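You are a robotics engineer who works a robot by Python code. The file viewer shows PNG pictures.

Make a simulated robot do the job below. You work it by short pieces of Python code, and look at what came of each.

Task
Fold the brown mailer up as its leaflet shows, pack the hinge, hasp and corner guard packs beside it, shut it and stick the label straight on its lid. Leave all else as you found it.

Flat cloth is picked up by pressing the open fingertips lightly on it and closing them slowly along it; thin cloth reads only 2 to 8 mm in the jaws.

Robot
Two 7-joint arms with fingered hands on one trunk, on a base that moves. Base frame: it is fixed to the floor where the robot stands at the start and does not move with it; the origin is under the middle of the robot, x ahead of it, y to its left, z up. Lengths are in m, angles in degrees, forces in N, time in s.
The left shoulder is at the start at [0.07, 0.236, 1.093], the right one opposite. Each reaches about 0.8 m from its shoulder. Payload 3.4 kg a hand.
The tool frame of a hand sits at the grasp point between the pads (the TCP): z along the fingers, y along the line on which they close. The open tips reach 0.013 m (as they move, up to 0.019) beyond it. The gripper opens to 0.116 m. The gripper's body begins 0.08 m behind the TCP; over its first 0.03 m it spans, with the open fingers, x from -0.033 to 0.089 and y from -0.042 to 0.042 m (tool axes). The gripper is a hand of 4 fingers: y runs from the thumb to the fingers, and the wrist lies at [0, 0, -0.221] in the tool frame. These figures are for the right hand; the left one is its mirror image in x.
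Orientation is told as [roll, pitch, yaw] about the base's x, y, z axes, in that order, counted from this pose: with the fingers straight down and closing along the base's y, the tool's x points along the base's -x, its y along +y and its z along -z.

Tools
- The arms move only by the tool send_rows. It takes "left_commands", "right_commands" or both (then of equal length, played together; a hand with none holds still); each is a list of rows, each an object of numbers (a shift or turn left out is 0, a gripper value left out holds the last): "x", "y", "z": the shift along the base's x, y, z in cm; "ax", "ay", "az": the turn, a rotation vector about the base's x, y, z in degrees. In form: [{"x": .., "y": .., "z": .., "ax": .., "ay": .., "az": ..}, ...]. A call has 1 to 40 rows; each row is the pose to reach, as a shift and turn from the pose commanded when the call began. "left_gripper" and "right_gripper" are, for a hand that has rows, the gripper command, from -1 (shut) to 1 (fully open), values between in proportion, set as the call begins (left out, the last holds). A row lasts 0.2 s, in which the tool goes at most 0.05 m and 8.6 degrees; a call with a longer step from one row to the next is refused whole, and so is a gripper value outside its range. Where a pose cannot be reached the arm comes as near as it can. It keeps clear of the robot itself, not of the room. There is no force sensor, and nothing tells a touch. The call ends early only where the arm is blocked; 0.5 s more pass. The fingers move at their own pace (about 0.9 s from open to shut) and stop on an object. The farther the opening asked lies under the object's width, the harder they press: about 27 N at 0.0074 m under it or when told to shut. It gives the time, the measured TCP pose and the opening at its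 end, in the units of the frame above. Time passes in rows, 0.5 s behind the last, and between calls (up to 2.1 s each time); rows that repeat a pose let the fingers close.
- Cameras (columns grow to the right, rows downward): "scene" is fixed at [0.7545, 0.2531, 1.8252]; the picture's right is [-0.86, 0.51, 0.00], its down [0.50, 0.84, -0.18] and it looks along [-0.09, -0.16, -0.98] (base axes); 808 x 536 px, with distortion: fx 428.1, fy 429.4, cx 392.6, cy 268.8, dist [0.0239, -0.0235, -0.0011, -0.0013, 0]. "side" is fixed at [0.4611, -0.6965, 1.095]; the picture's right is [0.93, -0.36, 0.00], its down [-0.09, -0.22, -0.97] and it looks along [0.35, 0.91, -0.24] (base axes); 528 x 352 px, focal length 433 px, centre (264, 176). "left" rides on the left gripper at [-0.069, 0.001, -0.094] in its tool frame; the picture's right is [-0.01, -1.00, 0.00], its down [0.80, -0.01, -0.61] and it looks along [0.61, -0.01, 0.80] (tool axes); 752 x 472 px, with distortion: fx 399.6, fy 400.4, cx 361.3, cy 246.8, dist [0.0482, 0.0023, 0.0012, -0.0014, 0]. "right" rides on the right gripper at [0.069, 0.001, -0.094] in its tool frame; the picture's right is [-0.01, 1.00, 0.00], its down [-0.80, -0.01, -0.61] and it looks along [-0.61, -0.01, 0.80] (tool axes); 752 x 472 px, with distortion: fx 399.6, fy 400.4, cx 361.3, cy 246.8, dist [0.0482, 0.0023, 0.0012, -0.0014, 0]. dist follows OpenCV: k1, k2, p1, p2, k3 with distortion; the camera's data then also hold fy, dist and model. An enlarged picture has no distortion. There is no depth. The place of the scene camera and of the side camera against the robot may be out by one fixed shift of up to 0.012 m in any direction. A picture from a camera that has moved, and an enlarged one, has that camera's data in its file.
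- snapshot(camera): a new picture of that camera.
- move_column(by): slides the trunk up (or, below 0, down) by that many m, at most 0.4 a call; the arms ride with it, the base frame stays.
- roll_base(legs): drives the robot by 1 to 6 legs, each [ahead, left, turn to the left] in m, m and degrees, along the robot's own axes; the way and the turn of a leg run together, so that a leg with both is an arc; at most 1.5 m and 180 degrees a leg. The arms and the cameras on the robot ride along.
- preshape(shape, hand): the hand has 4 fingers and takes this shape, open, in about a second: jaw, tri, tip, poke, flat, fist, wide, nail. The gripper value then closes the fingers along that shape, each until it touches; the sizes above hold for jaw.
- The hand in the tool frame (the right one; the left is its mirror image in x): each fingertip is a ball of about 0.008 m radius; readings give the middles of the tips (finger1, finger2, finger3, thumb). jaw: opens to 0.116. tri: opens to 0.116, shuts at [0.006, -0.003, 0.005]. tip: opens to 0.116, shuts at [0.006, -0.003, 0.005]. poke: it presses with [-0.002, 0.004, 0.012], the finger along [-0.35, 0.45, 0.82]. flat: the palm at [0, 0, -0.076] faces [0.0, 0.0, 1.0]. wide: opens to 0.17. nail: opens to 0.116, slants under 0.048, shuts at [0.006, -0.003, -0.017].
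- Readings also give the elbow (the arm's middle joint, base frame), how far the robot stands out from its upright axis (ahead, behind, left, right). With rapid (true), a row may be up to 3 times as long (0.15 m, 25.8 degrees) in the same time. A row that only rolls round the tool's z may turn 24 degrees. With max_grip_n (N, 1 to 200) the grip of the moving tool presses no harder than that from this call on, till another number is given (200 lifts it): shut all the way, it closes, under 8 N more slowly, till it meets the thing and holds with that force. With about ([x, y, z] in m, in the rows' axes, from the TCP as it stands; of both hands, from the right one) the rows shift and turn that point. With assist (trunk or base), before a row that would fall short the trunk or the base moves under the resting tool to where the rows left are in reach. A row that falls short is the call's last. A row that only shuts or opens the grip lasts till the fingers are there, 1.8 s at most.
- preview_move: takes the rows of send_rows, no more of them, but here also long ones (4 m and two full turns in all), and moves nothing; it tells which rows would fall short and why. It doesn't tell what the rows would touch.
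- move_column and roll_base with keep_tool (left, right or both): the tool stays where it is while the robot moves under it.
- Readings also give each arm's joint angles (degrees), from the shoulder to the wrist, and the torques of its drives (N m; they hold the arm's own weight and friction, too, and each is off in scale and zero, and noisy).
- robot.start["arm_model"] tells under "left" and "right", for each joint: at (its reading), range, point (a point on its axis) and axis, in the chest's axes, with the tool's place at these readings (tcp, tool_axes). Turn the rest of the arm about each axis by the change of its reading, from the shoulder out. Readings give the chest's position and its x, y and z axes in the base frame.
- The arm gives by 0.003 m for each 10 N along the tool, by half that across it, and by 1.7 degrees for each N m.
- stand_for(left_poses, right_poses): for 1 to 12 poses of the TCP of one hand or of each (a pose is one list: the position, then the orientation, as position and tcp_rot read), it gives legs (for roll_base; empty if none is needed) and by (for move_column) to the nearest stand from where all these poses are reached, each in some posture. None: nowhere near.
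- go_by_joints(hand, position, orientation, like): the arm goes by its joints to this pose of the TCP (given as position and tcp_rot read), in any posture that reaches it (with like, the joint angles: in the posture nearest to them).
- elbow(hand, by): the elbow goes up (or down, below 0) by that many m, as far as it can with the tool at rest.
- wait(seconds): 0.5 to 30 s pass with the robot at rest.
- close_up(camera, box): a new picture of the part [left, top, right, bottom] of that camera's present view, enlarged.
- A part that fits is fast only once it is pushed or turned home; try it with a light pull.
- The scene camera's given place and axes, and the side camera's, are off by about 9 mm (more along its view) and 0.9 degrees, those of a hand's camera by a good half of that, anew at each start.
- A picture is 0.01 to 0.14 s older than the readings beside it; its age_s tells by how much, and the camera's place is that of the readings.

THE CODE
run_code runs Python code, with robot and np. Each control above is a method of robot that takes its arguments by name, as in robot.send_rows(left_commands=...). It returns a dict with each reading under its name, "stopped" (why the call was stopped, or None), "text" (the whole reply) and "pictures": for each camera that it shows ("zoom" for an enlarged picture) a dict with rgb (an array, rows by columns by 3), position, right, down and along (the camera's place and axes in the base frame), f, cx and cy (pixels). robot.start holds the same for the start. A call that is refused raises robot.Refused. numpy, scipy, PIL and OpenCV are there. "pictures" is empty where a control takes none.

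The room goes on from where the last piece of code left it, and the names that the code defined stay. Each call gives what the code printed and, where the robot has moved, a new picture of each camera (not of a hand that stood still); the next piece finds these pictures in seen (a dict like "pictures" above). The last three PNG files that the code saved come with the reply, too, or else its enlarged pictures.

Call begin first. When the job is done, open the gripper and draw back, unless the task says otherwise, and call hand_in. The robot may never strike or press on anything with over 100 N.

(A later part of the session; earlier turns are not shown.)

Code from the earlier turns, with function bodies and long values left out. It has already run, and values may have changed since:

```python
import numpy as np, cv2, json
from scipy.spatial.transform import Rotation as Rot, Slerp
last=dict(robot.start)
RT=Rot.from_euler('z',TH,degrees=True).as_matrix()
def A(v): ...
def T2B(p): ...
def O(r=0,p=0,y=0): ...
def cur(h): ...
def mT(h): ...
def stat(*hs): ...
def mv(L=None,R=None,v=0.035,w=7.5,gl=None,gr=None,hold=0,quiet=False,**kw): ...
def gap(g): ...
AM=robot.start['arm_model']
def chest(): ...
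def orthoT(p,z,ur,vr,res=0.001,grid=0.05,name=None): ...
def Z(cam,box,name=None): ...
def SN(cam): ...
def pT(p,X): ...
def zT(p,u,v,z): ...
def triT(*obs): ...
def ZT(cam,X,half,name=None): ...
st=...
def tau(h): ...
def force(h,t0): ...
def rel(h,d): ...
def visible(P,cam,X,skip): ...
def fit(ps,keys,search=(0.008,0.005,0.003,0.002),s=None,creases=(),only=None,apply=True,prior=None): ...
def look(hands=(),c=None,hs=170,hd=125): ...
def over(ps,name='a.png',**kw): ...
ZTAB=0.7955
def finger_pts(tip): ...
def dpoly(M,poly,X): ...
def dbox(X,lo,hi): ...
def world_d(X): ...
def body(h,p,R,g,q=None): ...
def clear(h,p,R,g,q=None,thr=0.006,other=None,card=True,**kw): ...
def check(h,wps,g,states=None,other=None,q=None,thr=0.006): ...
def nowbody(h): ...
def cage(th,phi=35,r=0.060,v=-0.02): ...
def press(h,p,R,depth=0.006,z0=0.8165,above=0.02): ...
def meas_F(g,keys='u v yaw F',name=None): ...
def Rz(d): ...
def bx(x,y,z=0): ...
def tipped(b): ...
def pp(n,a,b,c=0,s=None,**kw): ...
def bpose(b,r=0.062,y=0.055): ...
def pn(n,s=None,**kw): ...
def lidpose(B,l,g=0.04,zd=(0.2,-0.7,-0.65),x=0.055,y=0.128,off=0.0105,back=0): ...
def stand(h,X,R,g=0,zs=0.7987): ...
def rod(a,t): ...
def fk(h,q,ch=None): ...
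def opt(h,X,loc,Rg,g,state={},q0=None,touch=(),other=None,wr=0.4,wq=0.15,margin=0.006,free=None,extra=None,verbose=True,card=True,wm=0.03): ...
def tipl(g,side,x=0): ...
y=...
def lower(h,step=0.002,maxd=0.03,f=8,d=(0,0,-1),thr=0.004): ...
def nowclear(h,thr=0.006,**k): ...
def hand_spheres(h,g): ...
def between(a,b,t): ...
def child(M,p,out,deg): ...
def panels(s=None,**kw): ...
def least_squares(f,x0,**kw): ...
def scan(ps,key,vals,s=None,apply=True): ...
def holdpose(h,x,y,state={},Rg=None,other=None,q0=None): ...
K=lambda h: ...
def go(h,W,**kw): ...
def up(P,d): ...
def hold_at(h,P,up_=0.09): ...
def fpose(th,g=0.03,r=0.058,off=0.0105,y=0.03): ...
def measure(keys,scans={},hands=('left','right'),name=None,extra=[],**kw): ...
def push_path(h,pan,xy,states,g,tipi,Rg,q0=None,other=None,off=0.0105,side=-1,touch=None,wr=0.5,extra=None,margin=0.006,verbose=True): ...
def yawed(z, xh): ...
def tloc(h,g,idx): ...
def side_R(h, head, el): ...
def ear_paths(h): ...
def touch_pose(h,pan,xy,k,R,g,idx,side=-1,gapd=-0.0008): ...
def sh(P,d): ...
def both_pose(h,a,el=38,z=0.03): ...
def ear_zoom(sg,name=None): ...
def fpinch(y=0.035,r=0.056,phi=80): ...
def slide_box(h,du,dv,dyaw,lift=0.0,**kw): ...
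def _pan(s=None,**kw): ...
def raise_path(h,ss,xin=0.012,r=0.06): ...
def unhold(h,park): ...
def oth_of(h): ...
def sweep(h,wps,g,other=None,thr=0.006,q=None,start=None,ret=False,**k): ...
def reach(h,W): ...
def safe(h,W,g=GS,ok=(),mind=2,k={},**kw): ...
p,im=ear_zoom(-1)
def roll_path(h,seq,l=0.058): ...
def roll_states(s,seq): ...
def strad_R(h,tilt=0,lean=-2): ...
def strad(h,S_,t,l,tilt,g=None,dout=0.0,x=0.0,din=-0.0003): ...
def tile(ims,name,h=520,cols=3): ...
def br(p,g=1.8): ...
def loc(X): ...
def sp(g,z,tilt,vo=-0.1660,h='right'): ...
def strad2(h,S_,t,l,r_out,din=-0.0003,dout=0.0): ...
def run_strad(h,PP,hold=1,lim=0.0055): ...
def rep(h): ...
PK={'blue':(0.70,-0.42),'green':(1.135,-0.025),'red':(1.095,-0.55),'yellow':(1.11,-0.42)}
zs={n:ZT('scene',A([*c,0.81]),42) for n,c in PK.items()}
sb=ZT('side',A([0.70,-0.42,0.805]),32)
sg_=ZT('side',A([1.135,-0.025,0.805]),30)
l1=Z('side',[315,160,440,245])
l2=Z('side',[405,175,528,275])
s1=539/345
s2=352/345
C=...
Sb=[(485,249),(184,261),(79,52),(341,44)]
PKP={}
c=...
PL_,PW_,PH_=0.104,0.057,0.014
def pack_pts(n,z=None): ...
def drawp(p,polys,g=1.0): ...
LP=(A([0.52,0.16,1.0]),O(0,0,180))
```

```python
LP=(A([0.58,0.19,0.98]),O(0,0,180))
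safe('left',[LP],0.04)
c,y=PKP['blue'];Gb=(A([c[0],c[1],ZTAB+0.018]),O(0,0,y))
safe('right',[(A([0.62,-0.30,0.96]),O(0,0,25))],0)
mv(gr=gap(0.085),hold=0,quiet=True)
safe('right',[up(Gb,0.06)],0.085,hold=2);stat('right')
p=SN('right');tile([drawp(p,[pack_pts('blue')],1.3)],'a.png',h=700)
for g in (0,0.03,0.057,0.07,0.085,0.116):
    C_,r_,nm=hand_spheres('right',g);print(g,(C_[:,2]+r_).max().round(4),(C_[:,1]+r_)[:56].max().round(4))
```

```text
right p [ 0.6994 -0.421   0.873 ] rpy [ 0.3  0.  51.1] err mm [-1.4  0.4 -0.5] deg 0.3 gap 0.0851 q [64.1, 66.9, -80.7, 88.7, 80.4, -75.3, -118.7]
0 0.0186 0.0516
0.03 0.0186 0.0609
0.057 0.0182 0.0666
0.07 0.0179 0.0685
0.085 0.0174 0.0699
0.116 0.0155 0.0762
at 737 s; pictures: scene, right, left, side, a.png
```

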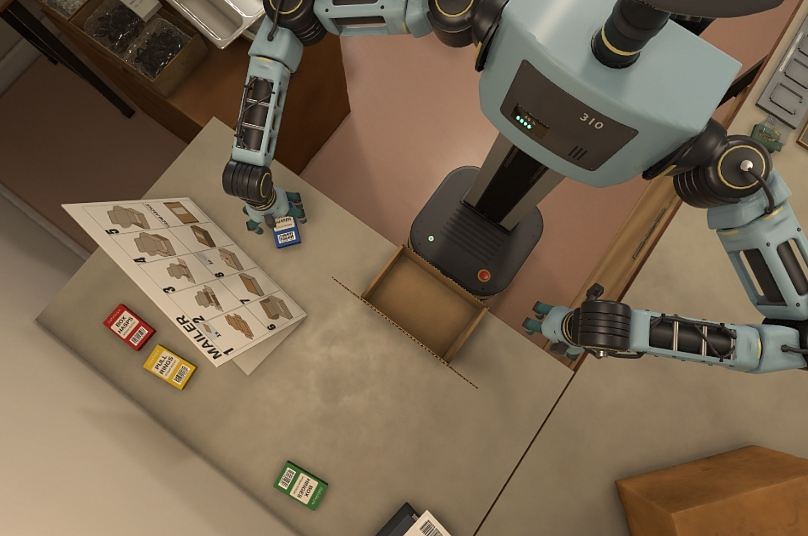

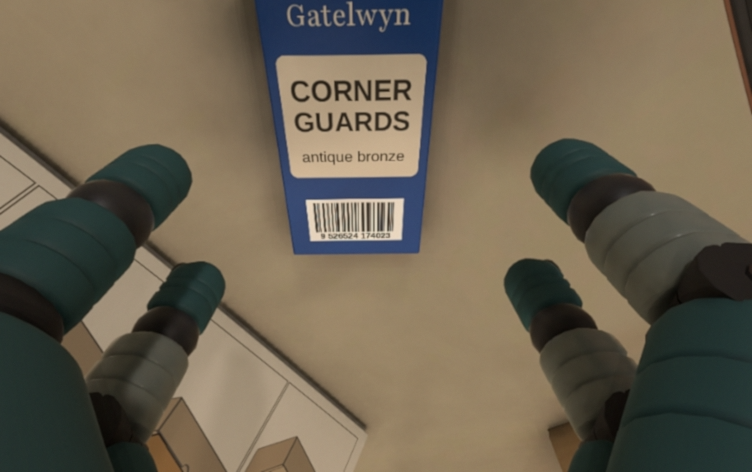

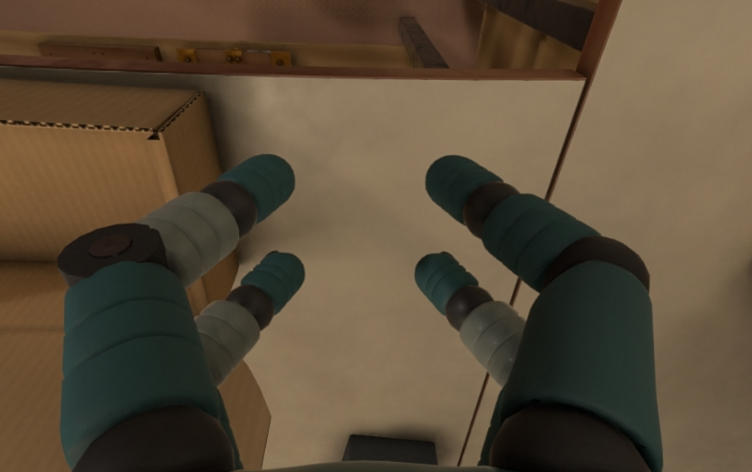

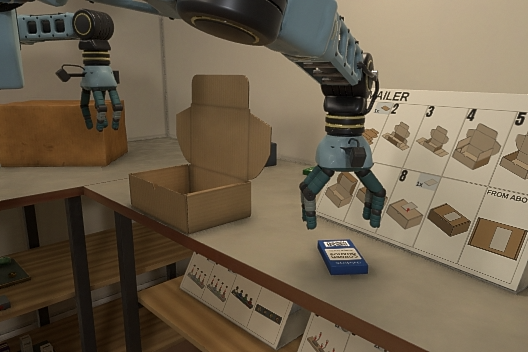

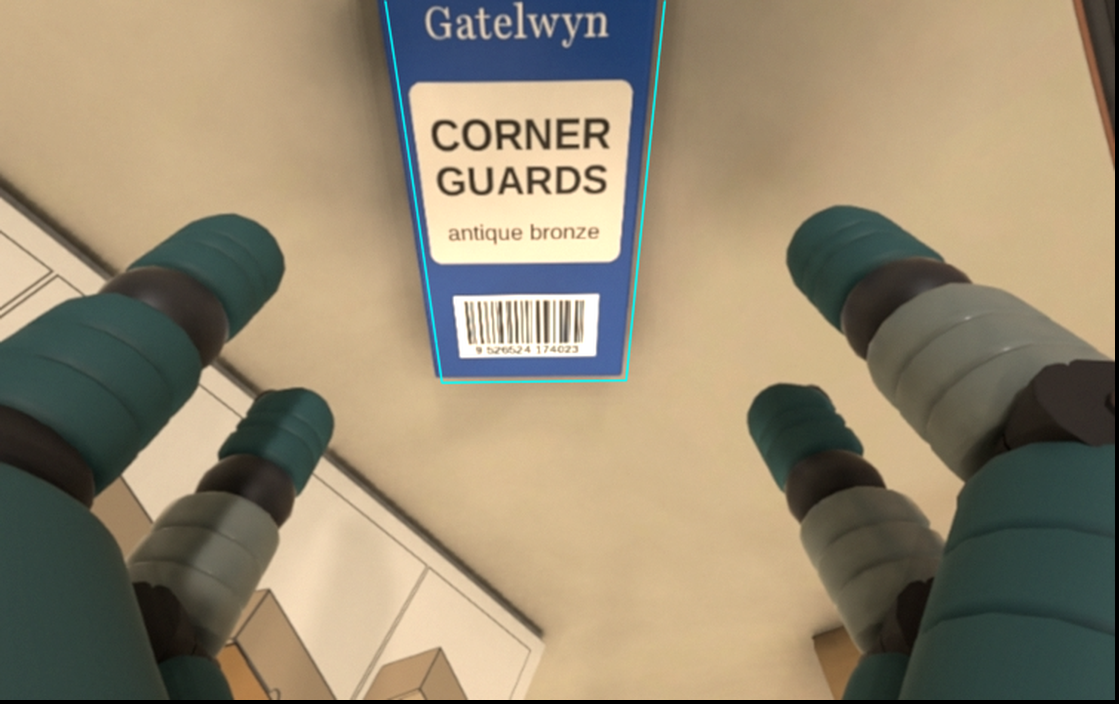

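```python
Gb=(Gb[0]+Gb[1]@A([0.001,-0.001,0]),Gb[1])
go('right',[up(Gb,0.007)],v=0.015,gr=gap(0.072),hold=1,quiet=True);t0=tau('right')
def touch_down(h,step=0.0015,n=10,thr=0.0016,d=(0,0,-1),fthr=6):
    d=A(d,float) if False else np.array(d,float);e0=(mT(h)[0]-cur(h)[0])@d;ta=tau(h)
    for i in range(n):
        go(h,[rel(h,d*step)],quiet=True)
        e=e0-(mT(h)[0]-cur(h)[0])@d;F=-force(h,ta)@d
        print('  z %.4f lag %.1f F %.1f'%(mT(h)[0][2],e*1000,F))
        if e>thr and F>1.5 or F>fthr: return True
    return False
touch_down('right')
mv(gr=-1,hold=5,max_grip_n=14,quiet=True);rep('right')
go('right',[rel('right',(0,0,0.025))],v=0.008,hold=1,quiet=True);rep('right')
a=ZT('side',cur('right')[0],45);tile([br(a,1.4),SN('right')],'a.png',h=500,cols=2)
```

```text
z 0.8188 lag -0.7 F 1.2
  z 0.8182 lag 0.2 F 3.1
  z 0.8164 lag -0.1 F 3.1
  z 0.8143 lag -0.7 F 1.0
  z 0.8137 lag 0.2 F 3.4
  z 0.8138 lag 1.8 F 6.1
gap 0.0515 err [-1.   0.6  2.4] F [-0.3  0.1  5.9] tips v [-0.4136 -0.385  -0.4284 -0.4569] z [0.809  0.8096 0.8104 0.8096]
gap 0.0515 err [-0.4 -1.8 -0.1] F [-0.2 -0.  -1.4] tips v [-0.4159 -0.3874 -0.4309 -0.4593] z [0.8315 0.832  0.8329 0.8321]
at 746 s; pictures: scene, right, side, a.png
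```

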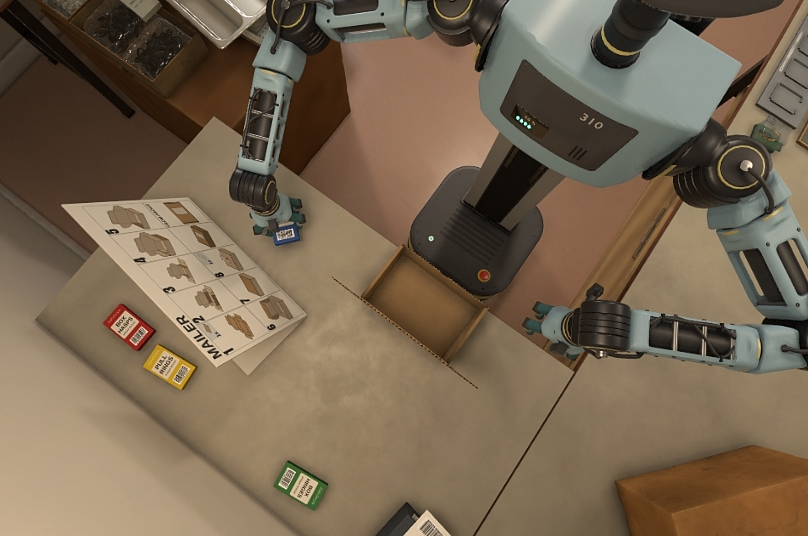

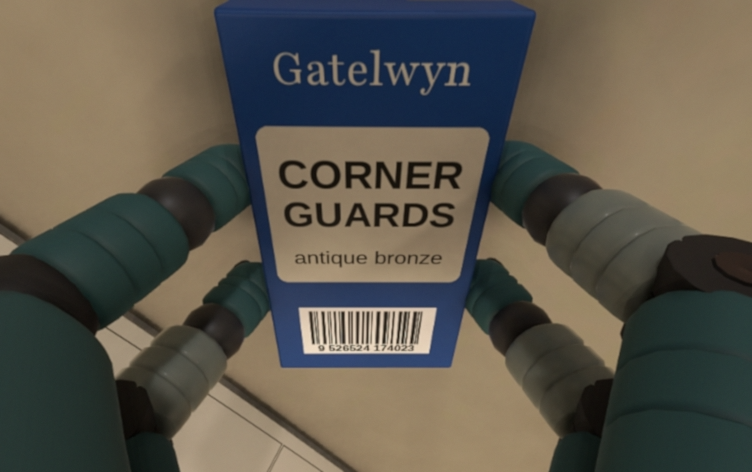

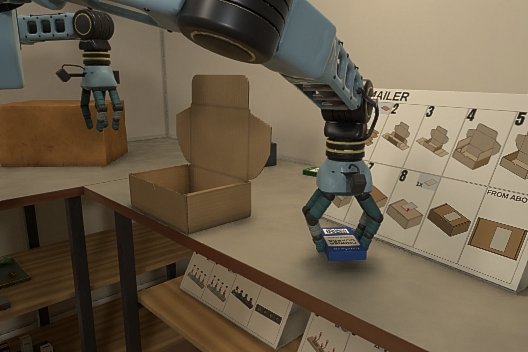

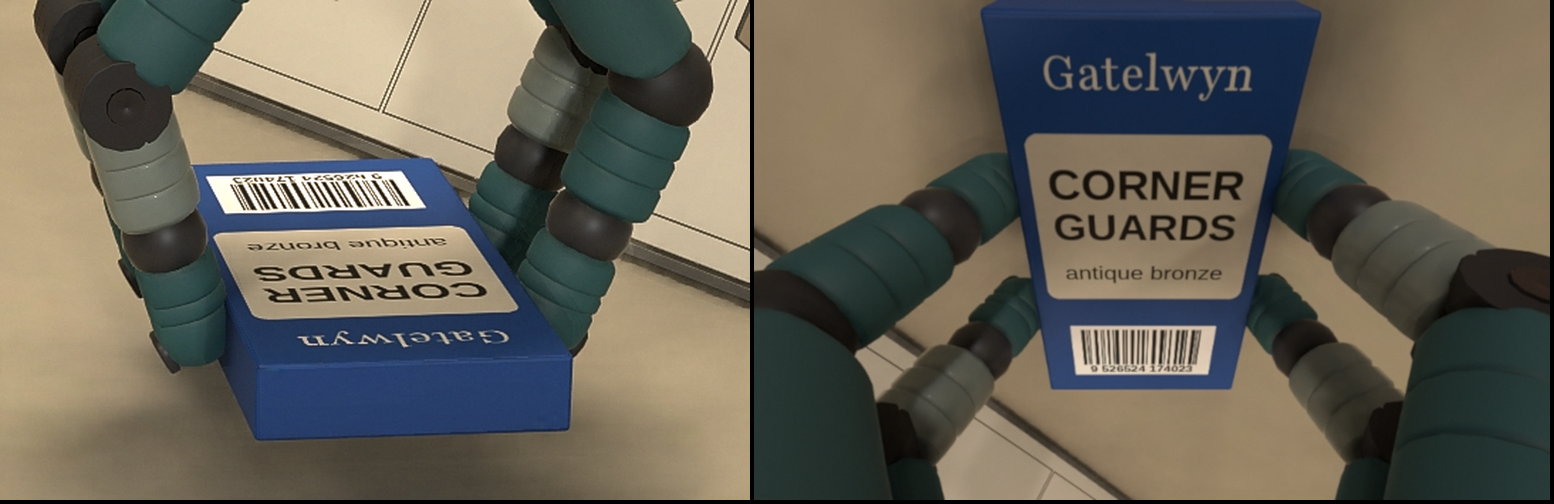

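```python
def place_pose(h,n,x=0.0,y=0.0):
    R=O(0,0,st['yaw']+(0 if h=='right' else 180));p=bx(x,y);p[2]=0.7985+0.0185+n*PH_;return (p,R)
Pp=place_pose('right',0,x=-0.002)
W=[rel('right',(0,0,0.05)),(A([0.66,-0.34,0.935]),O(0,0,30)),(A([0.645,-0.18,0.935]),O(0,0,5)),(A([Pp[0][0],Pp[0][1],0.935]),Pp[1])]
safe('right',W,0.057,v=0.025,w=5,hold=1)
safe('right',[up(Pp,0.008)],0.057,v=0.015,hold=1);t0=tau('right')
p=SN('right');tile([br(p,1.4),br(ZT('scene',bx(0,0,0.04),90),1.4)],'a.png',h=500,cols=2)
touch_down('right');rep('right')
```

```text
z 0.8225 lag 0.6 F 0.7
  z 0.8213 lag 0.9 F 2.3
  z 0.8204 lag 1.5 F 0.8
  z 0.8188 lag 1.4 F 0.2
  z 0.8172 lag 1.3 F 1.7
  z 0.8157 lag 1.3 F 3.0
  z 0.8157 lag 2.8 F 5.8
gap 0.0514 err [-0.9 -0.2  1.2] F [-1.3  0.2  5.8] tips v [-0.0003 -0.0027 -0.071  -0.0695] z [0.8105 0.8102 0.811  0.8113]
at 757 s; pictures: scene, right, side, a.png
```

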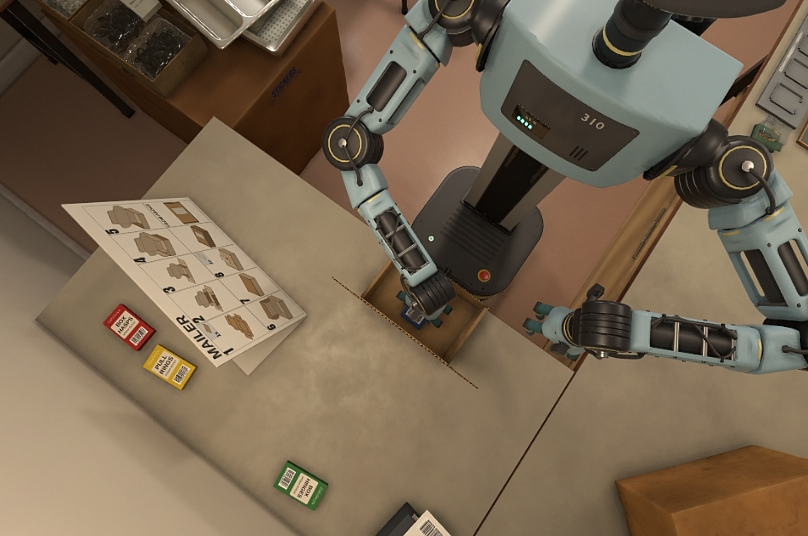

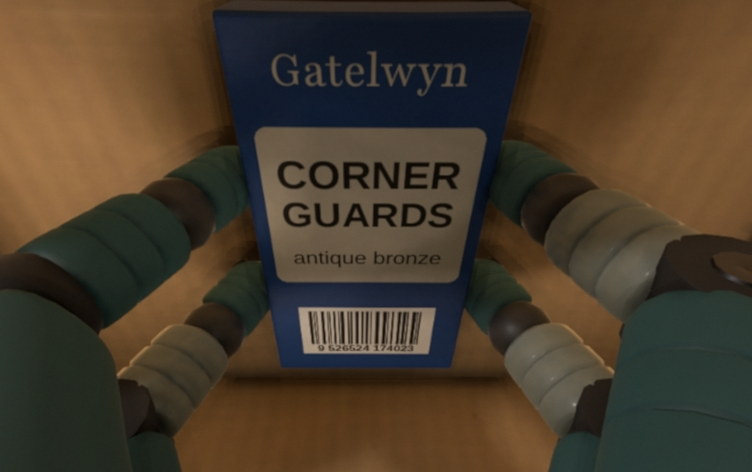

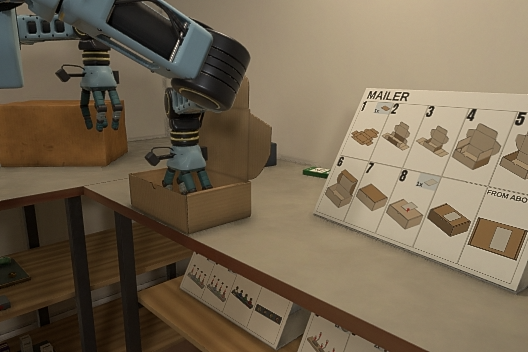

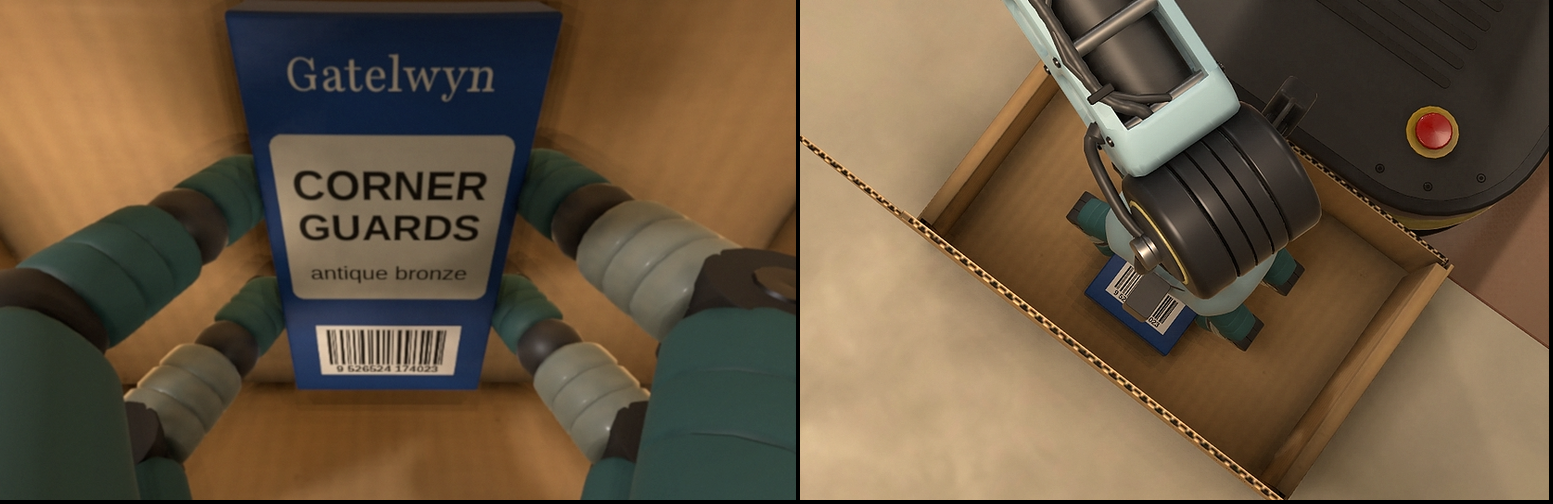

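```python
mv(R=rel('right',(0,0,0.002)),gr=gap(0.078),hold=3,quiet=True)
safe('right',[rel('right',(-0.003,0,0.11)),(A([0.58,-0.25,0.98]),O(0,0,0))],0.078,ok=('floor','table'))
def toB(P):
    p=T2B(P[0]);e=Rot.from_matrix((RT@P[1])@O(0,0,0).T).as_euler('xyz',degrees=True);return [*map(float,p),*map(float,e)]
print(toB(cur('right')),last['right_position'],last['right_tcp_rot'])
for n in ('green','red'):
    c,y=PKP[n]
    for h in ('left','right'):
        for yy in (y,y-180):
            P=(A([c[0],c[1],0.8135]),O(0,0,yy))
            try:
                r=robot.stand_for(**{h+'_poses':[toB(P),toB(up(P,0.1))]});print(n,h,round(yy),r['text'][:300].replace('\n',' | '))
            except Exception as e: print(n,h,e)
```

```text
[0.6315755971247337, -0.0035021588393313375, 0.98, 0.0, 0.0, 22.999999999999993] [0.6301, -0.0049, 0.9803] [-0.1, -0.1, 22.9]
green left 97 legs: [[0.15, -0.075, 0.0], [0.0, 0.0, -60.0]] | by: -0.1
green left -83 legs: [[0.15, -0.075, 0.0], [0.0, 0.0, -60.0]] | by: -0.1
green right 97 legs: [[0.15, 0.075, 0.0], [0.0, 0.0, 60.0]] | by: -0.1
green right -83 legs: [[0.15, 0.075, 0.0], [0.0, 0.0, 60.0]] | by: -0.1
red left 89 legs: [[0.675, -1.05, 0.0]] | by: 0.0
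red left -91 legs: [[0.675, -1.05, 0.0]] | by: 0.0
red right 89 legs: [[0.15, -0.45, 0.0], [0.0, 0.0, 60.0]] | by: -0.1
red right -91 legs: [[0.15, -0.45, 0.0], [0.0, 0.0, 60.0]] | by: -0.1
at 762 s; pictures: scene, right, side
```

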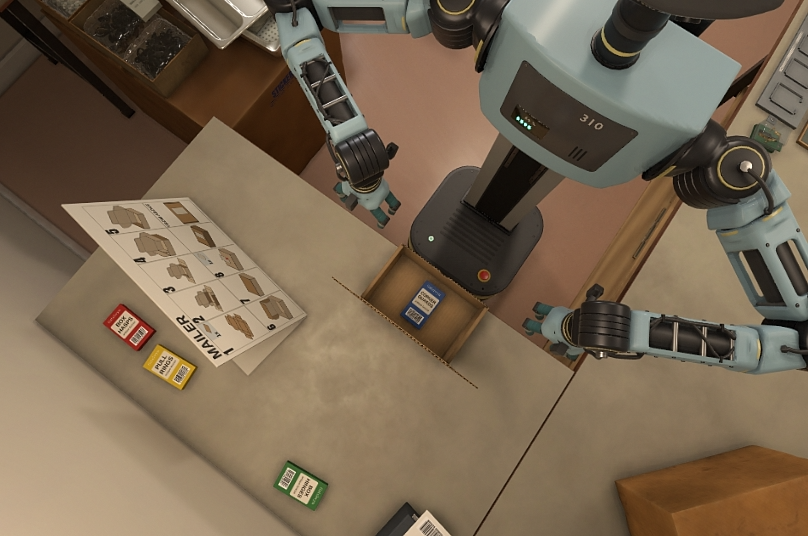

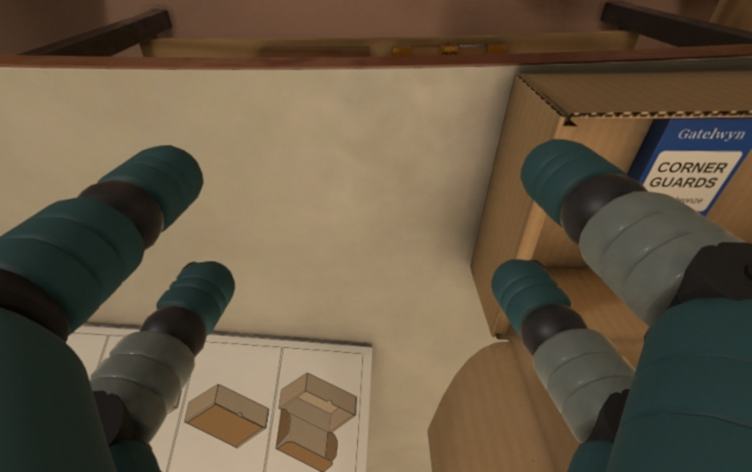

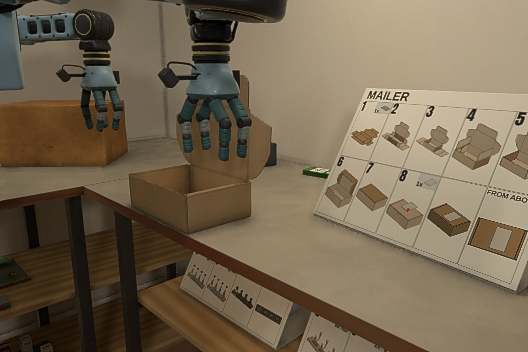

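```python
p=SN('scene');o=orthoT(p,0.0,(-0.5,1.4),(-1.7,0.6),res=0.002,grid=0.1,name='a.png')
mv(gr=1,quiet=True)
def camR(along,down):
    # tool rotation for which the right camera looks along `along`
    a=np.array(along,float);a/=np.linalg.norm(a);d=np.array(down,float);d-=a*(a@d);d/=np.linalg.norm(d)
    Cw=np.stack([np.cross(d,a),d,a],1);Ct=np.stack([A([0,1,0]),A([-0.797,0,-0.604]),A([-0.604,0,0.797])],1)
    return Cw@Ct.T
W=[(A([0.52,-0.45,1.05]),O(0,0,-30)),(A([0.42,-0.62,1.10]),O(0,0,-75))]
check('right',W,0.116);print(reach('right',W))
```

```text
0 [ 0.52 -0.45  1.05] d 0.293 [ 73 111 -68 131  99 -91 -39]  []
1 [ 0.42 -0.62  1.1 ] d 0.385 [ 74 131 -68 108 103 -96 -35]  []
True
at 763 s; pictures: scene, right, side, a.png
```

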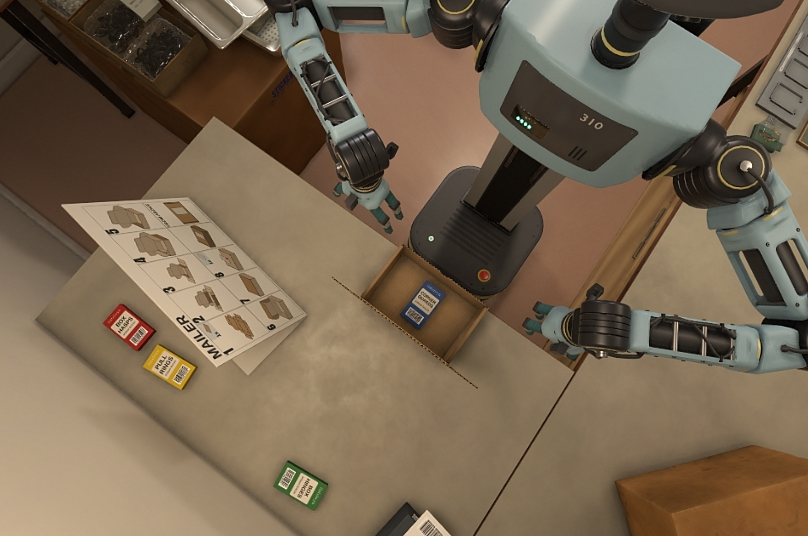

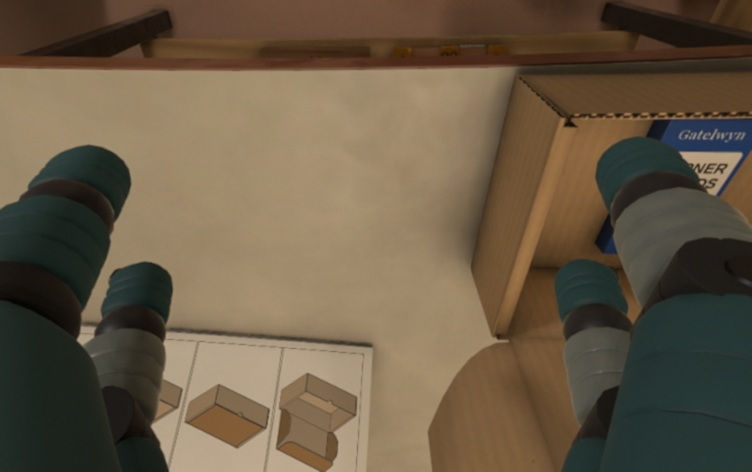

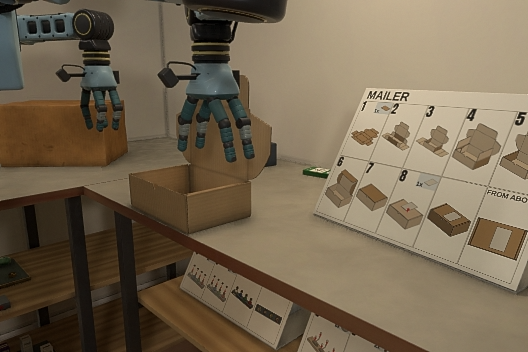

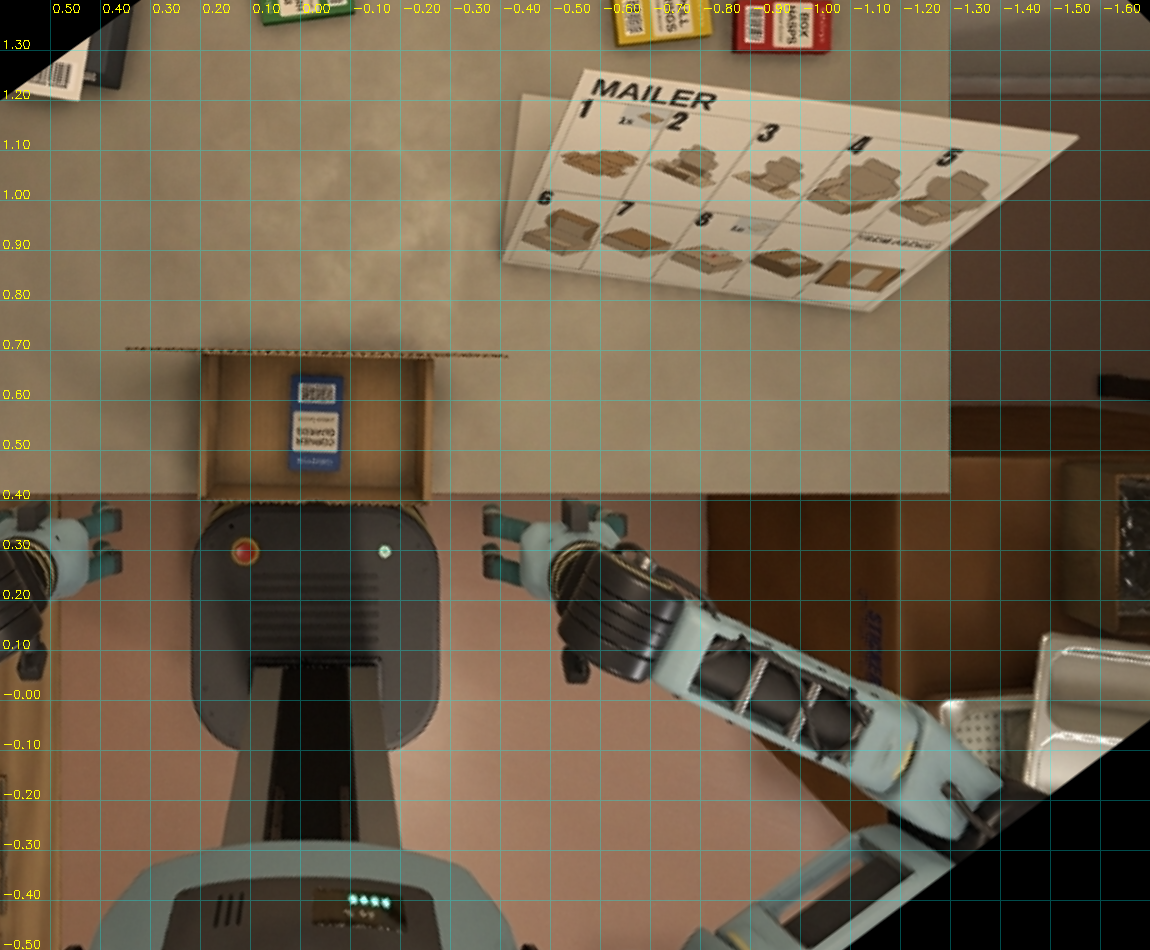

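```python
R1=camR((0.30,0.25,-0.92),(1,0,0.3));print(R1.round(2))
W=[(A([0.50,-0.45,1.0]),O(0,0,0)),(A([0.42,-0.55,0.92]),O(0,0,0)),(A([0.36,-0.58,0.75]),O(0,0,0))]
check('right',W,0.116);print(reach('right',W))
ch=chest();t,Rt,pts,ax=fk('right',last['right_joint angles']);print(np.round(pts,3),[np.linalg.norm(pts[i+1]-pts[i]).round(3) for i in range(6)])
print(AM['right']['range'])
```

```text
[[-0.94 -0.07 -0.34]
 [-0.15  0.97  0.2 ]
 [ 0.31  0.24 -0.92]]
0 [ 0.5  -0.45  1.  ] d 0.275 [ 68 116 -75 135  93 -80 -70]  []
1 [ 0.42 -0.55  0.92] d 0.322 [ 65 129 -95 124  89 -60 -95]  []
2 [ 0.36 -0.58  0.75] d 0.412 [  65  109 -129  101   85  -27  -97]  []
True
[[ 0.295 -0.201  1.231]
 [ 0.295 -0.267  1.231]
 [ 0.323 -0.344  1.22 ]
 [ 0.416 -0.511  1.193]
 [ 0.485 -0.436  1.193]
 [ 0.576 -0.251  1.202]
 [ 0.576 -0.251  1.147]] [np.float64(0.067), np.float64(0.082), np.float64(0.194), np.float64(0.101), np.float64(0.206), np.float64(0.055)]
[[-66.0, 170.0], [-23.0, 147.0], [-147.0, 147.0], [2.0, 144.0], [-164.0, 164.0], [-115.0, 115.0], [-172.0, 172.0]]
at 763 s; pictures: scene, side
```

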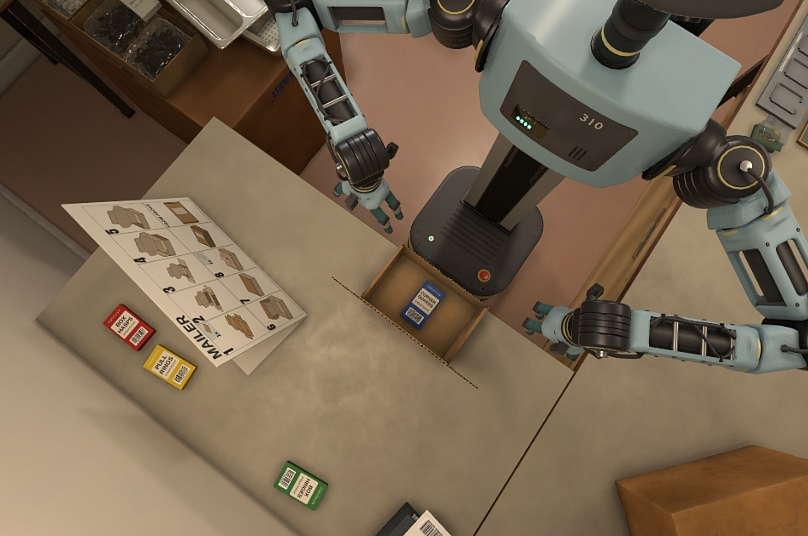

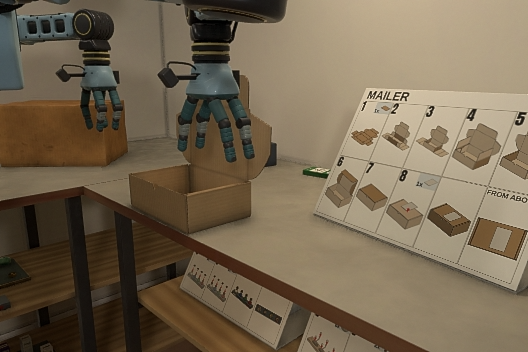

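```python
W=[(A([0.52,-0.45,0.98]),O(0,0,0)),(A([0.43,-0.52,0.88]),O(0,0,0)),(A([0.38,-0.52,0.72]),camR((0.35,0.15,-0.92),(1,0,0.3)))]
safe('right',W,0.116,hold=2);pa=SN('right')
W2=[(A([0.40,-0.50,0.70]),camR((0.2,0.5,-0.85),(1,0,0.3)))]
safe('right',W2,0.116,hold=2);pb=SN('right')
tile([br(pa,1.5),br(pb,1.5)],'a.png',h=500,cols=2)
```

```text
at 768 s; pictures: scene, right, side, a.png
```

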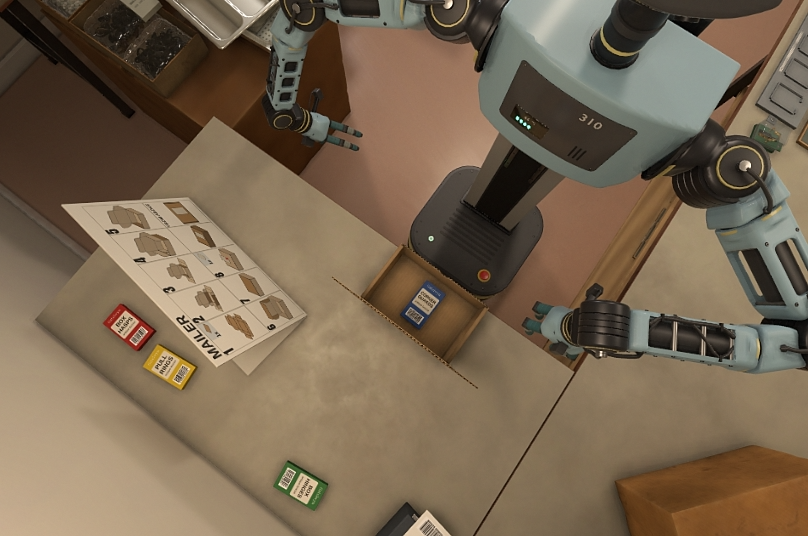

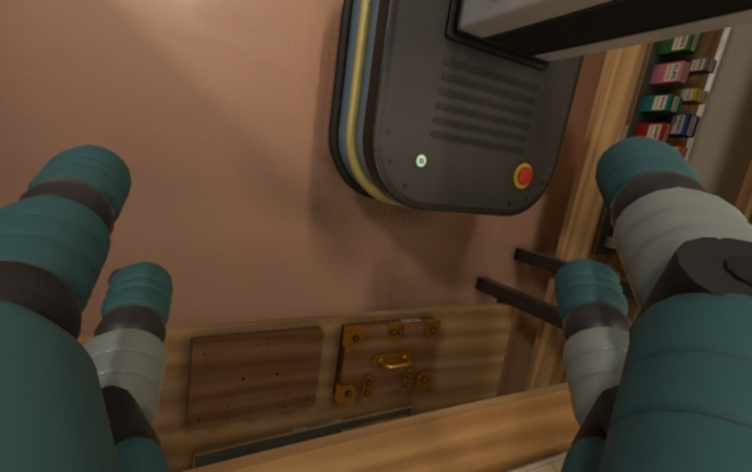

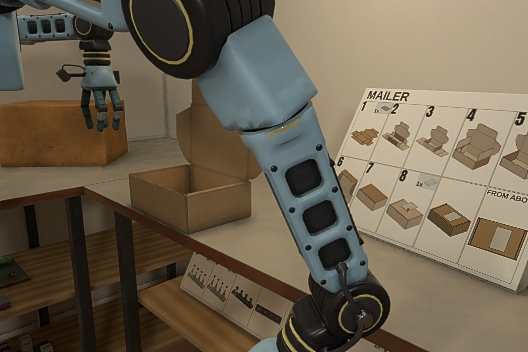

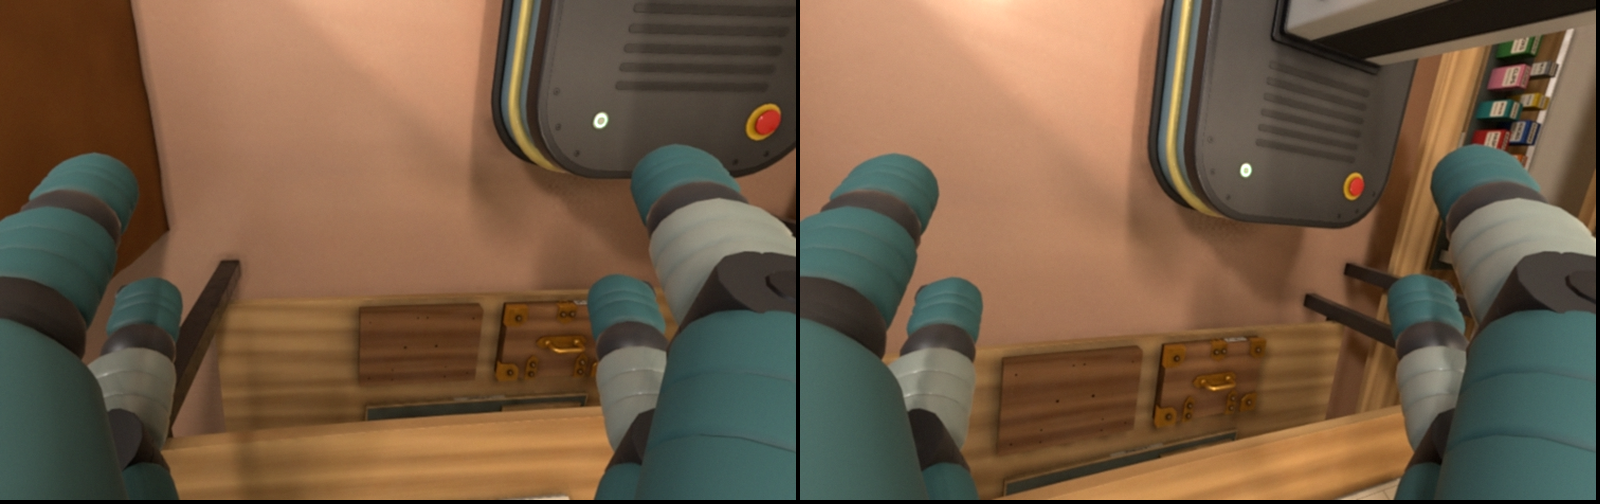

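```python
s=472/500
print('leg',zT(pa,222*s,262*s,0).round(3),zT(pa,240*s,262*s,0).round(3),'crate',zT(pa,168*s,230*s,0).round(3),zT(pa,137*s,5*s,0).round(3))
print('leg L',zT(pb,(1307-800)*s,297*s,0).round(3),zT(pb,(1348-800)*s,266*s,0).round(3))
for z in (0.05,0.1,0.15,0.2): print(z,zT(pa,220*s,303*s,z).round(3),zT(pa,600*s,289*s,z).round(3),zT(pb,(1335-800)*s,322*s,z).round(3),zT(pb,(900-800)*s,356*s,z).round(3))
print(triT((pa,359*s,308*s),(pb,(1003-800)*s,358*s)),triT((pa,501*s,303*s),(pb,(1160-800)*s,343*s)))
for z in (0.03,0.06):print('skirt',zT(pa,491*s,95*s,z).round(3),zT(pa,500*s,5*s,z).round(3),zT(pa,510*s,150*s,z).round(3))
print('plate',zT(pa,620*s,178*s,0.235).round(3),zT(pa,541*s,100*s,0.235).round(3))
print(pa['position'],pb['position'])
```

```text
leg [ 0.648 -0.726  0.   ] [ 0.649 -0.692  0.   ] crate [ 0.583 -0.814  0.   ] [ 0.224 -0.804  0.   ]
leg L [0.655 0.296 0.   ] [0.568 0.427 0.   ]
0.05 [ 0.712 -0.725  0.05 ] [0.706 0.058 0.05 ] [0.71  0.363 0.05 ] [ 0.713 -0.6    0.05 ]
0.1 [ 0.688 -0.713  0.1  ] [0.682 0.019 0.1  ] [0.687 0.3   0.1  ] [ 0.69  -0.597  0.1  ]
0.15 [ 0.664 -0.7    0.15 ] [ 0.659 -0.019  0.15 ] [0.665 0.238 0.15 ] [ 0.667 -0.593  0.15 ]
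0.2 [ 0.639 -0.687  0.2  ] [ 0.635 -0.058  0.2  ] [0.642 0.176 0.2  ] [ 0.644 -0.59   0.2  ]
(array([ 0.6771, -0.4708,  0.162 ]), [0.0011, 0.0011]) (array([ 0.6801, -0.2103,  0.1535]), [0.0002, 0.0002])
skirt [ 0.328 -0.228  0.03 ] [ 0.191 -0.231  0.03 ] [ 0.422 -0.177  0.03 ]
skirt [ 0.328 -0.239  0.06 ] [ 0.197 -0.243  0.06 ] [ 0.419 -0.191  0.06 ]
plate [ 0.439 -0.096  0.235] [ 0.336 -0.237  0.235]
[ 0.5223 -0.3568  0.8143] [ 0.5621 -0.3587  0.7846]
at 768 s; pictures: none, as the robot has not moved
```

```python
safe('right',[(A([0.42,-0.52,0.88]),O(0,0,0)),(A([0.56,-0.42,1.0]),O(0,0,0))],0.116)
def chT(u,v,hd,z): return (RT@A([u,v,z]),RT@Rz(hd))
def arm_sph(h,q,ch):
    p,R,pts,_=fk(h,q,ch);X=[];r=[];nm=[]
    for a in np.linspace(0,1,7): X.append(pts[1]+(pts[3]-pts[1])*a);r.append(0.065);nm.append('upper')
    for a in np.linspace(0.1,1,9): X.append(pts[5]+(pts[3]-pts[5])*a);r.append(0.045 if a<0.6 else 0.065);nm.append('fore')
    return A(X),A(r),nm
def full_clear(h,q,ch,g,card=True):
    p,R=fk(h,q,ch)[:2];C_,r_,nm=hand_spheres(h,g);X2,r2,n2=arm_sph(h,q,ch);X=np.vstack([C_@R.T+p,X2]);r=np.r_[r_,r2];nm=nm+n2
    D=world_d(X)
    if card: D['box']=np.min([dpoly(M,poly,X)-0.0015 for M,poly in panels().values()],0)
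    return {n:(int(round((d-r).min()*1000)),nm[(d-r).argmin()]) for n,d in D.items() if (d-r).min()<0.08}
def ikc(h,P,q0,ch):
    lo,hi=A(AM[h]['range']).T
    def f(q):
        p,R=fk(h,q,ch)[:2];return np.r_[(p-P[0])/0.001,Rot.from_matrix(R@P[1].T).as_rotvec()/0.005,np.radians(q[2]-q0[2])*3,np.radians(q-q0)*0.2]
    s=least_squares(f,np.clip(q0,lo+3,hi-3),bounds=(lo+2,hi-2),x_scale=5,max_nfev=60);p,R=fk(h,s.x,ch)[:2]
    return s.x,np.linalg.norm(p-P[0])
c,y=PKP['red']
for hd,bu,bv in ((90,0.415,-0.50),(75,0.39,-0.50)):
  for z in (1.23,1.30,1.36):
    for q3 in (-88,-40):
        ch=chT(bu,bv,hd,z);P=(A([c[0],c[1],0.8135]),O(0,0,y))
        q,e=ikc('right',P,A([60,80,q3,50,80,-70,0.]),ch);print(hd,z,q.round(0),'%.4f'%e,fk('right',q,ch)[2][3].round(2),full_clear('right',q,ch,0.075))
```

```text
90 1.23 [-34. 100. -89.  70.  53.  43. -43.] 0.0000 [ 0.93 -0.42  1.25] {'table': (0, 'nail1'), 'wall': (49, 'prox2'), 'leaflet': (53, 'fore')}
90 1.23 [ 108.  145. -119.   70.   82.  -68. -159.] 0.0001 [ 0.83 -0.63  1.15] {'table': (0, 'nail2'), 'wall': (49, 'prox2'), 'leaflet': (-9, 'fore')}
90 1.3 [-27.  87. -88.  57.  42.  38. -35.] 0.0000 [ 0.92 -0.45  1.26] {'table': (0, 'nail1'), 'wall': (49, 'prox2'), 'leaflet': (57, 'fore')}
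90 1.3 [  59.  108. -145.   74.  154.  -23. -170.] 0.0280 [ 0.92 -0.51  1.32] {'table': (17, 'nail1'), 'wall': (63, 'prox2'), 'leaflet': (59, 'fore')}
90 1.36 [-22.  71. -88.  35.  32.  40. -25.] 0.0000 [ 0.9  -0.48  1.25] {'table': (0, 'nail1'), 'wall': (49, 'prox2'), 'leaflet': (48, 'fore')}
90 1.36 [ -51.   46.   29.   40.   94.  -50. -170.] 0.0027 [ 0.86 -0.56  1.23] {'table': (1, 'nail1'), 'wall': (51, 'prox2'), 'leaflet': (30, 'fore')}
75 1.23 [  16.  103.  -89.   69.  150.  -37. -170.] 0.0000 [ 0.9  -0.58  1.26] {'table': (0, 'nail2'), 'wall': (49, 'prox2'), 'leaflet': (55, 'fore')}
75 1.23 [  14.  103.  -87.   69.  151.  -37. -170.] 0.0001 [ 0.9  -0.57  1.26] {'table': (0, 'nail1'), 'wall': (49, 'prox2'), 'leaflet': (55, 'fore')}
75 1.3 [ -49.   86.  -22.   55.  146.  -38. -170.] 0.0007 [ 0.9  -0.57  1.26] {'table': (0, 'nail2'), 'wall': (48, 'prox2'), 'leaflet': (55, 'fore')}
75 1.3 [ -53.   86.  -17.   55.  146.  -38. -170.] 0.0002 [ 0.9  -0.57  1.26] {'table': (0, 'nail2'), 'wall': (49, 'prox2'), 'leaflet': (55, 'fore')}
75 1.36 [ -14.   67.  -34.   33.  122.  -45. -170.] 0.0005 [ 0.87 -0.57  1.24] {'table': (0, 'nail1'), 'wall': (49, 'prox2'), 'leaflet': (39, 'fore')}
75 1.36 [ -15.   66.  -30.   33.  119.  -46. -170.] 0.0001 [ 0.87 -0.57  1.23] {'table': (0, 'nail1'), 'wall': (49, 'prox2'), 'leaflet': (38, 'fore')}
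at 771 s; pictures: scene, right, side
```

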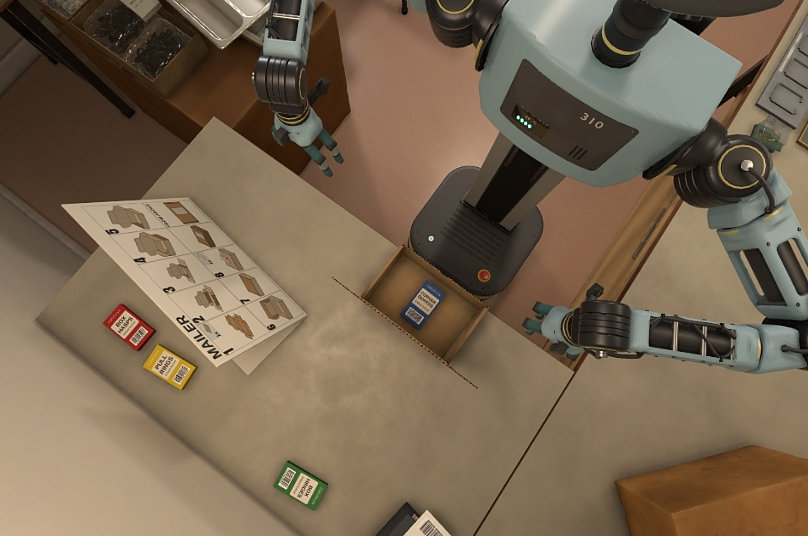

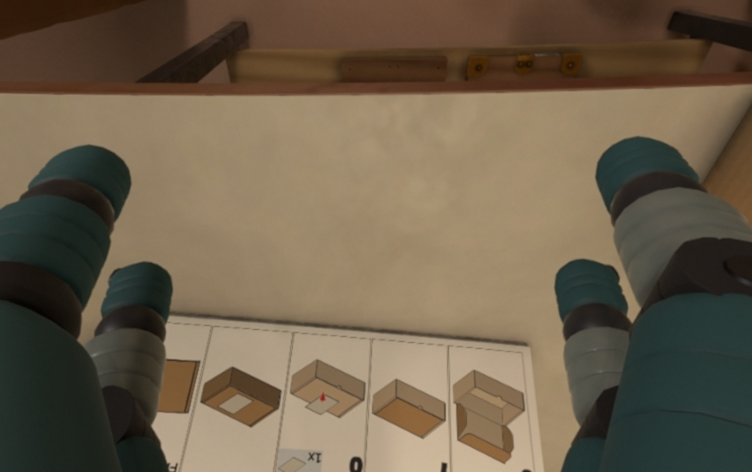

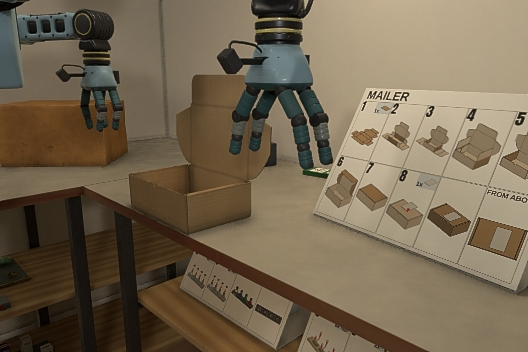

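```python
def ikup(h,P,q0,ch,wz=1.0):
    lo,hi=A(AM[h]['range']).T
    def f(q):
        p,R,pts,_=fk(h,q,ch);return np.r_[(p-P[0])/0.0005,Rot.from_matrix(R@P[1].T).as_rotvec()/0.003,(pts[1][2]+0.3-pts[3][2])*10*wz,np.radians(q-q0)*0.2]
    s=least_squares(f,np.clip(q0,lo+9,hi-9),bounds=(lo+8,hi-8),x_scale=5,max_nfev=80);p,R=fk(h,s.x,ch)[:2]
    return s.x,np.linalg.norm(p-P[0])
for hd in (55,65,75):
    ext=0.12*(np.cos(np.radians(hd))+np.sin(np.radians(hd)))+0.1;bu=0.64-ext
    for n,bvs,zs_ in (('red',(-0.50,),(1.17,1.23)),('green',(-0.02,-0.12),(1.20,1.25))):
        c,y=PKP[n]
        for bv in bvs:
            for z in zs_:
                ch=chT(bu,bv,hd,z);P=(A([c[0],c[1],0.8135]),O(0,0,y-180))
                q,e=ikup('right',P,A([50,75,-88,50,110,-50,0.]),ch);pts=fk('right',q,ch)[2]
                print(hd,round(bu,3),n,bv,z,q.round(0),'%.4f'%e,'d %.3f'%np.linalg.norm(pts[5]-pts[1]),pts[3].round(2),{k:v for k,v in full_clear('right',q,ch,0.075).items() if k!='table'})
```

```text
55 0.373 red -0.5 1.17 [ 108.   82. -139.   66.  106.  -63.   35.] 0.0000 d 0.515 [ 0.86 -0.69  1.17] {'wall': (49, 'prox0'), 'leaflet': (-3, 'fore')}
55 0.373 red -0.5 1.23 [  92.   74. -139.   58.  120.  -52.   29.] 0.0000 d 0.533 [ 0.87 -0.65  1.21] {'wall': (49, 'prox0'), 'leaflet': (27, 'fore')}
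55 0.373 green -0.02 1.2 [  87.   60. -139.   39.  133.  -60.   15.] 0.0000 d 0.563 [ 0.88 -0.11  1.17] {'wall': (10, 'prox1'), 'box': (30, 'upper')}
55 0.373 green -0.02 1.25 [  67.   49. -135.   15.  149.  -62.    5.] 0.0001 d 0.580 [ 0.86 -0.07  1.16] {'wall': (10, 'prox1'), 'box': (33, 'upper')}
55 0.373 green -0.12 1.2 [ 69.  41. -84.  11.  94. -72.  17.] 0.0021 d 0.580 [ 0.86 -0.12  1.12] {'wall': (12, 'prox1'), 'box': (-1, 'upper')}
55 0.373 green -0.12 1.25 [ 63.  40. -84.  11.  97. -64.  17.] 0.0087 d 0.580 [ 0.85 -0.12  1.15] {'wall': (20, 'prox1'), 'box': (29, 'upper')}
65 0.381 red -0.5 1.17 [-28. 115. -43.  74. 156. -41.  13.] 0.0000 d 0.496 [ 0.88 -0.59  1.25] {'wall': (49, 'prox0'), 'leaflet': (46, 'fore')}
65 0.381 red -0.5 1.23 [-29.  98. -29.  66. 130. -44.  24.] 0.0000 d 0.516 [ 0.89 -0.62  1.24] {'wall': (49, 'prox0'), 'leaflet': (46, 'fore')}
65 0.381 green -0.02 1.2 [  97.   82. -139.   53.  119.  -58.   19.] 0.0000 d 0.542 [ 0.89 -0.12  1.18] {'wall': (10, 'prox1'), 'box': (36, 'upper')}
65 0.381 green -0.02 1.25 [  78.   73. -139.   42.  140.  -51.   10.] 0.0000 d 0.559 [ 0.9  -0.08  1.21] {'wall': (10, 'prox1'), 'box': (73, 'upper')}
65 0.381 green -0.12 1.2 [  89.   66. -138.   44.  129.  -59.   24.] 0.0000 d 0.557 [ 0.9  -0.15  1.18] {'wall': (10, 'prox1'), 'box': (36, 'upper')}
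65 0.381 green -0.12 1.25 [  73.   56. -139.   28.  147.  -57.   15.] 0.0000 d 0.574 [ 0.89 -0.11  1.18] {'wall': (10, 'prox1'), 'box': (57, 'upper')}
75 0.393 red -0.5 1.17 [  7. 114. -82.  78. 156. -39.   8.] 0.0000 d 0.485 [ 0.89 -0.57  1.25] {'wall': (49, 'prox0'), 'leaflet': (50, 'fore')}
75 0.393 red -0.5 1.23 [  6. 104. -82.  70. 156. -36.   7.] 0.0000 d 0.505 [ 0.9  -0.57  1.27] {'wall': (49, 'prox0'), 'leaflet': (58, 'fore')}
75 0.393 green -0.02 1.2 [-20. 104. -53.  61. 156. -44.   4.] 0.0000 d 0.526 [ 0.91 -0.06  1.23] {'wall': (10, 'prox1'), 'box': (57, 'upper')}
75 0.393 green -0.02 1.25 [ 10.  91. -71.  52. 138. -47.   9.] 0.0000 d 0.543 [ 0.91 -0.07  1.23] {'wall': (10, 'prox1')}
75 0.393 green -0.12 1.2 [ 101.   89. -139.   57.  113.  -59.   29.] 0.0000 d 0.534 [ 0.91 -0.16  1.18] {'wall': (10, 'prox1'), 'box': (38, 'upper')}
75 0.393 green -0.12 1.25 [  81.   78. -139.   48.  136.  -50.   20.] 0.0000 d 0.551 [ 0.91 -0.12  1.22] {'wall': (10, 'prox1'), 'box': (78, 'upper')}
at 771 s; pictures: none, as the robot has not moved
```

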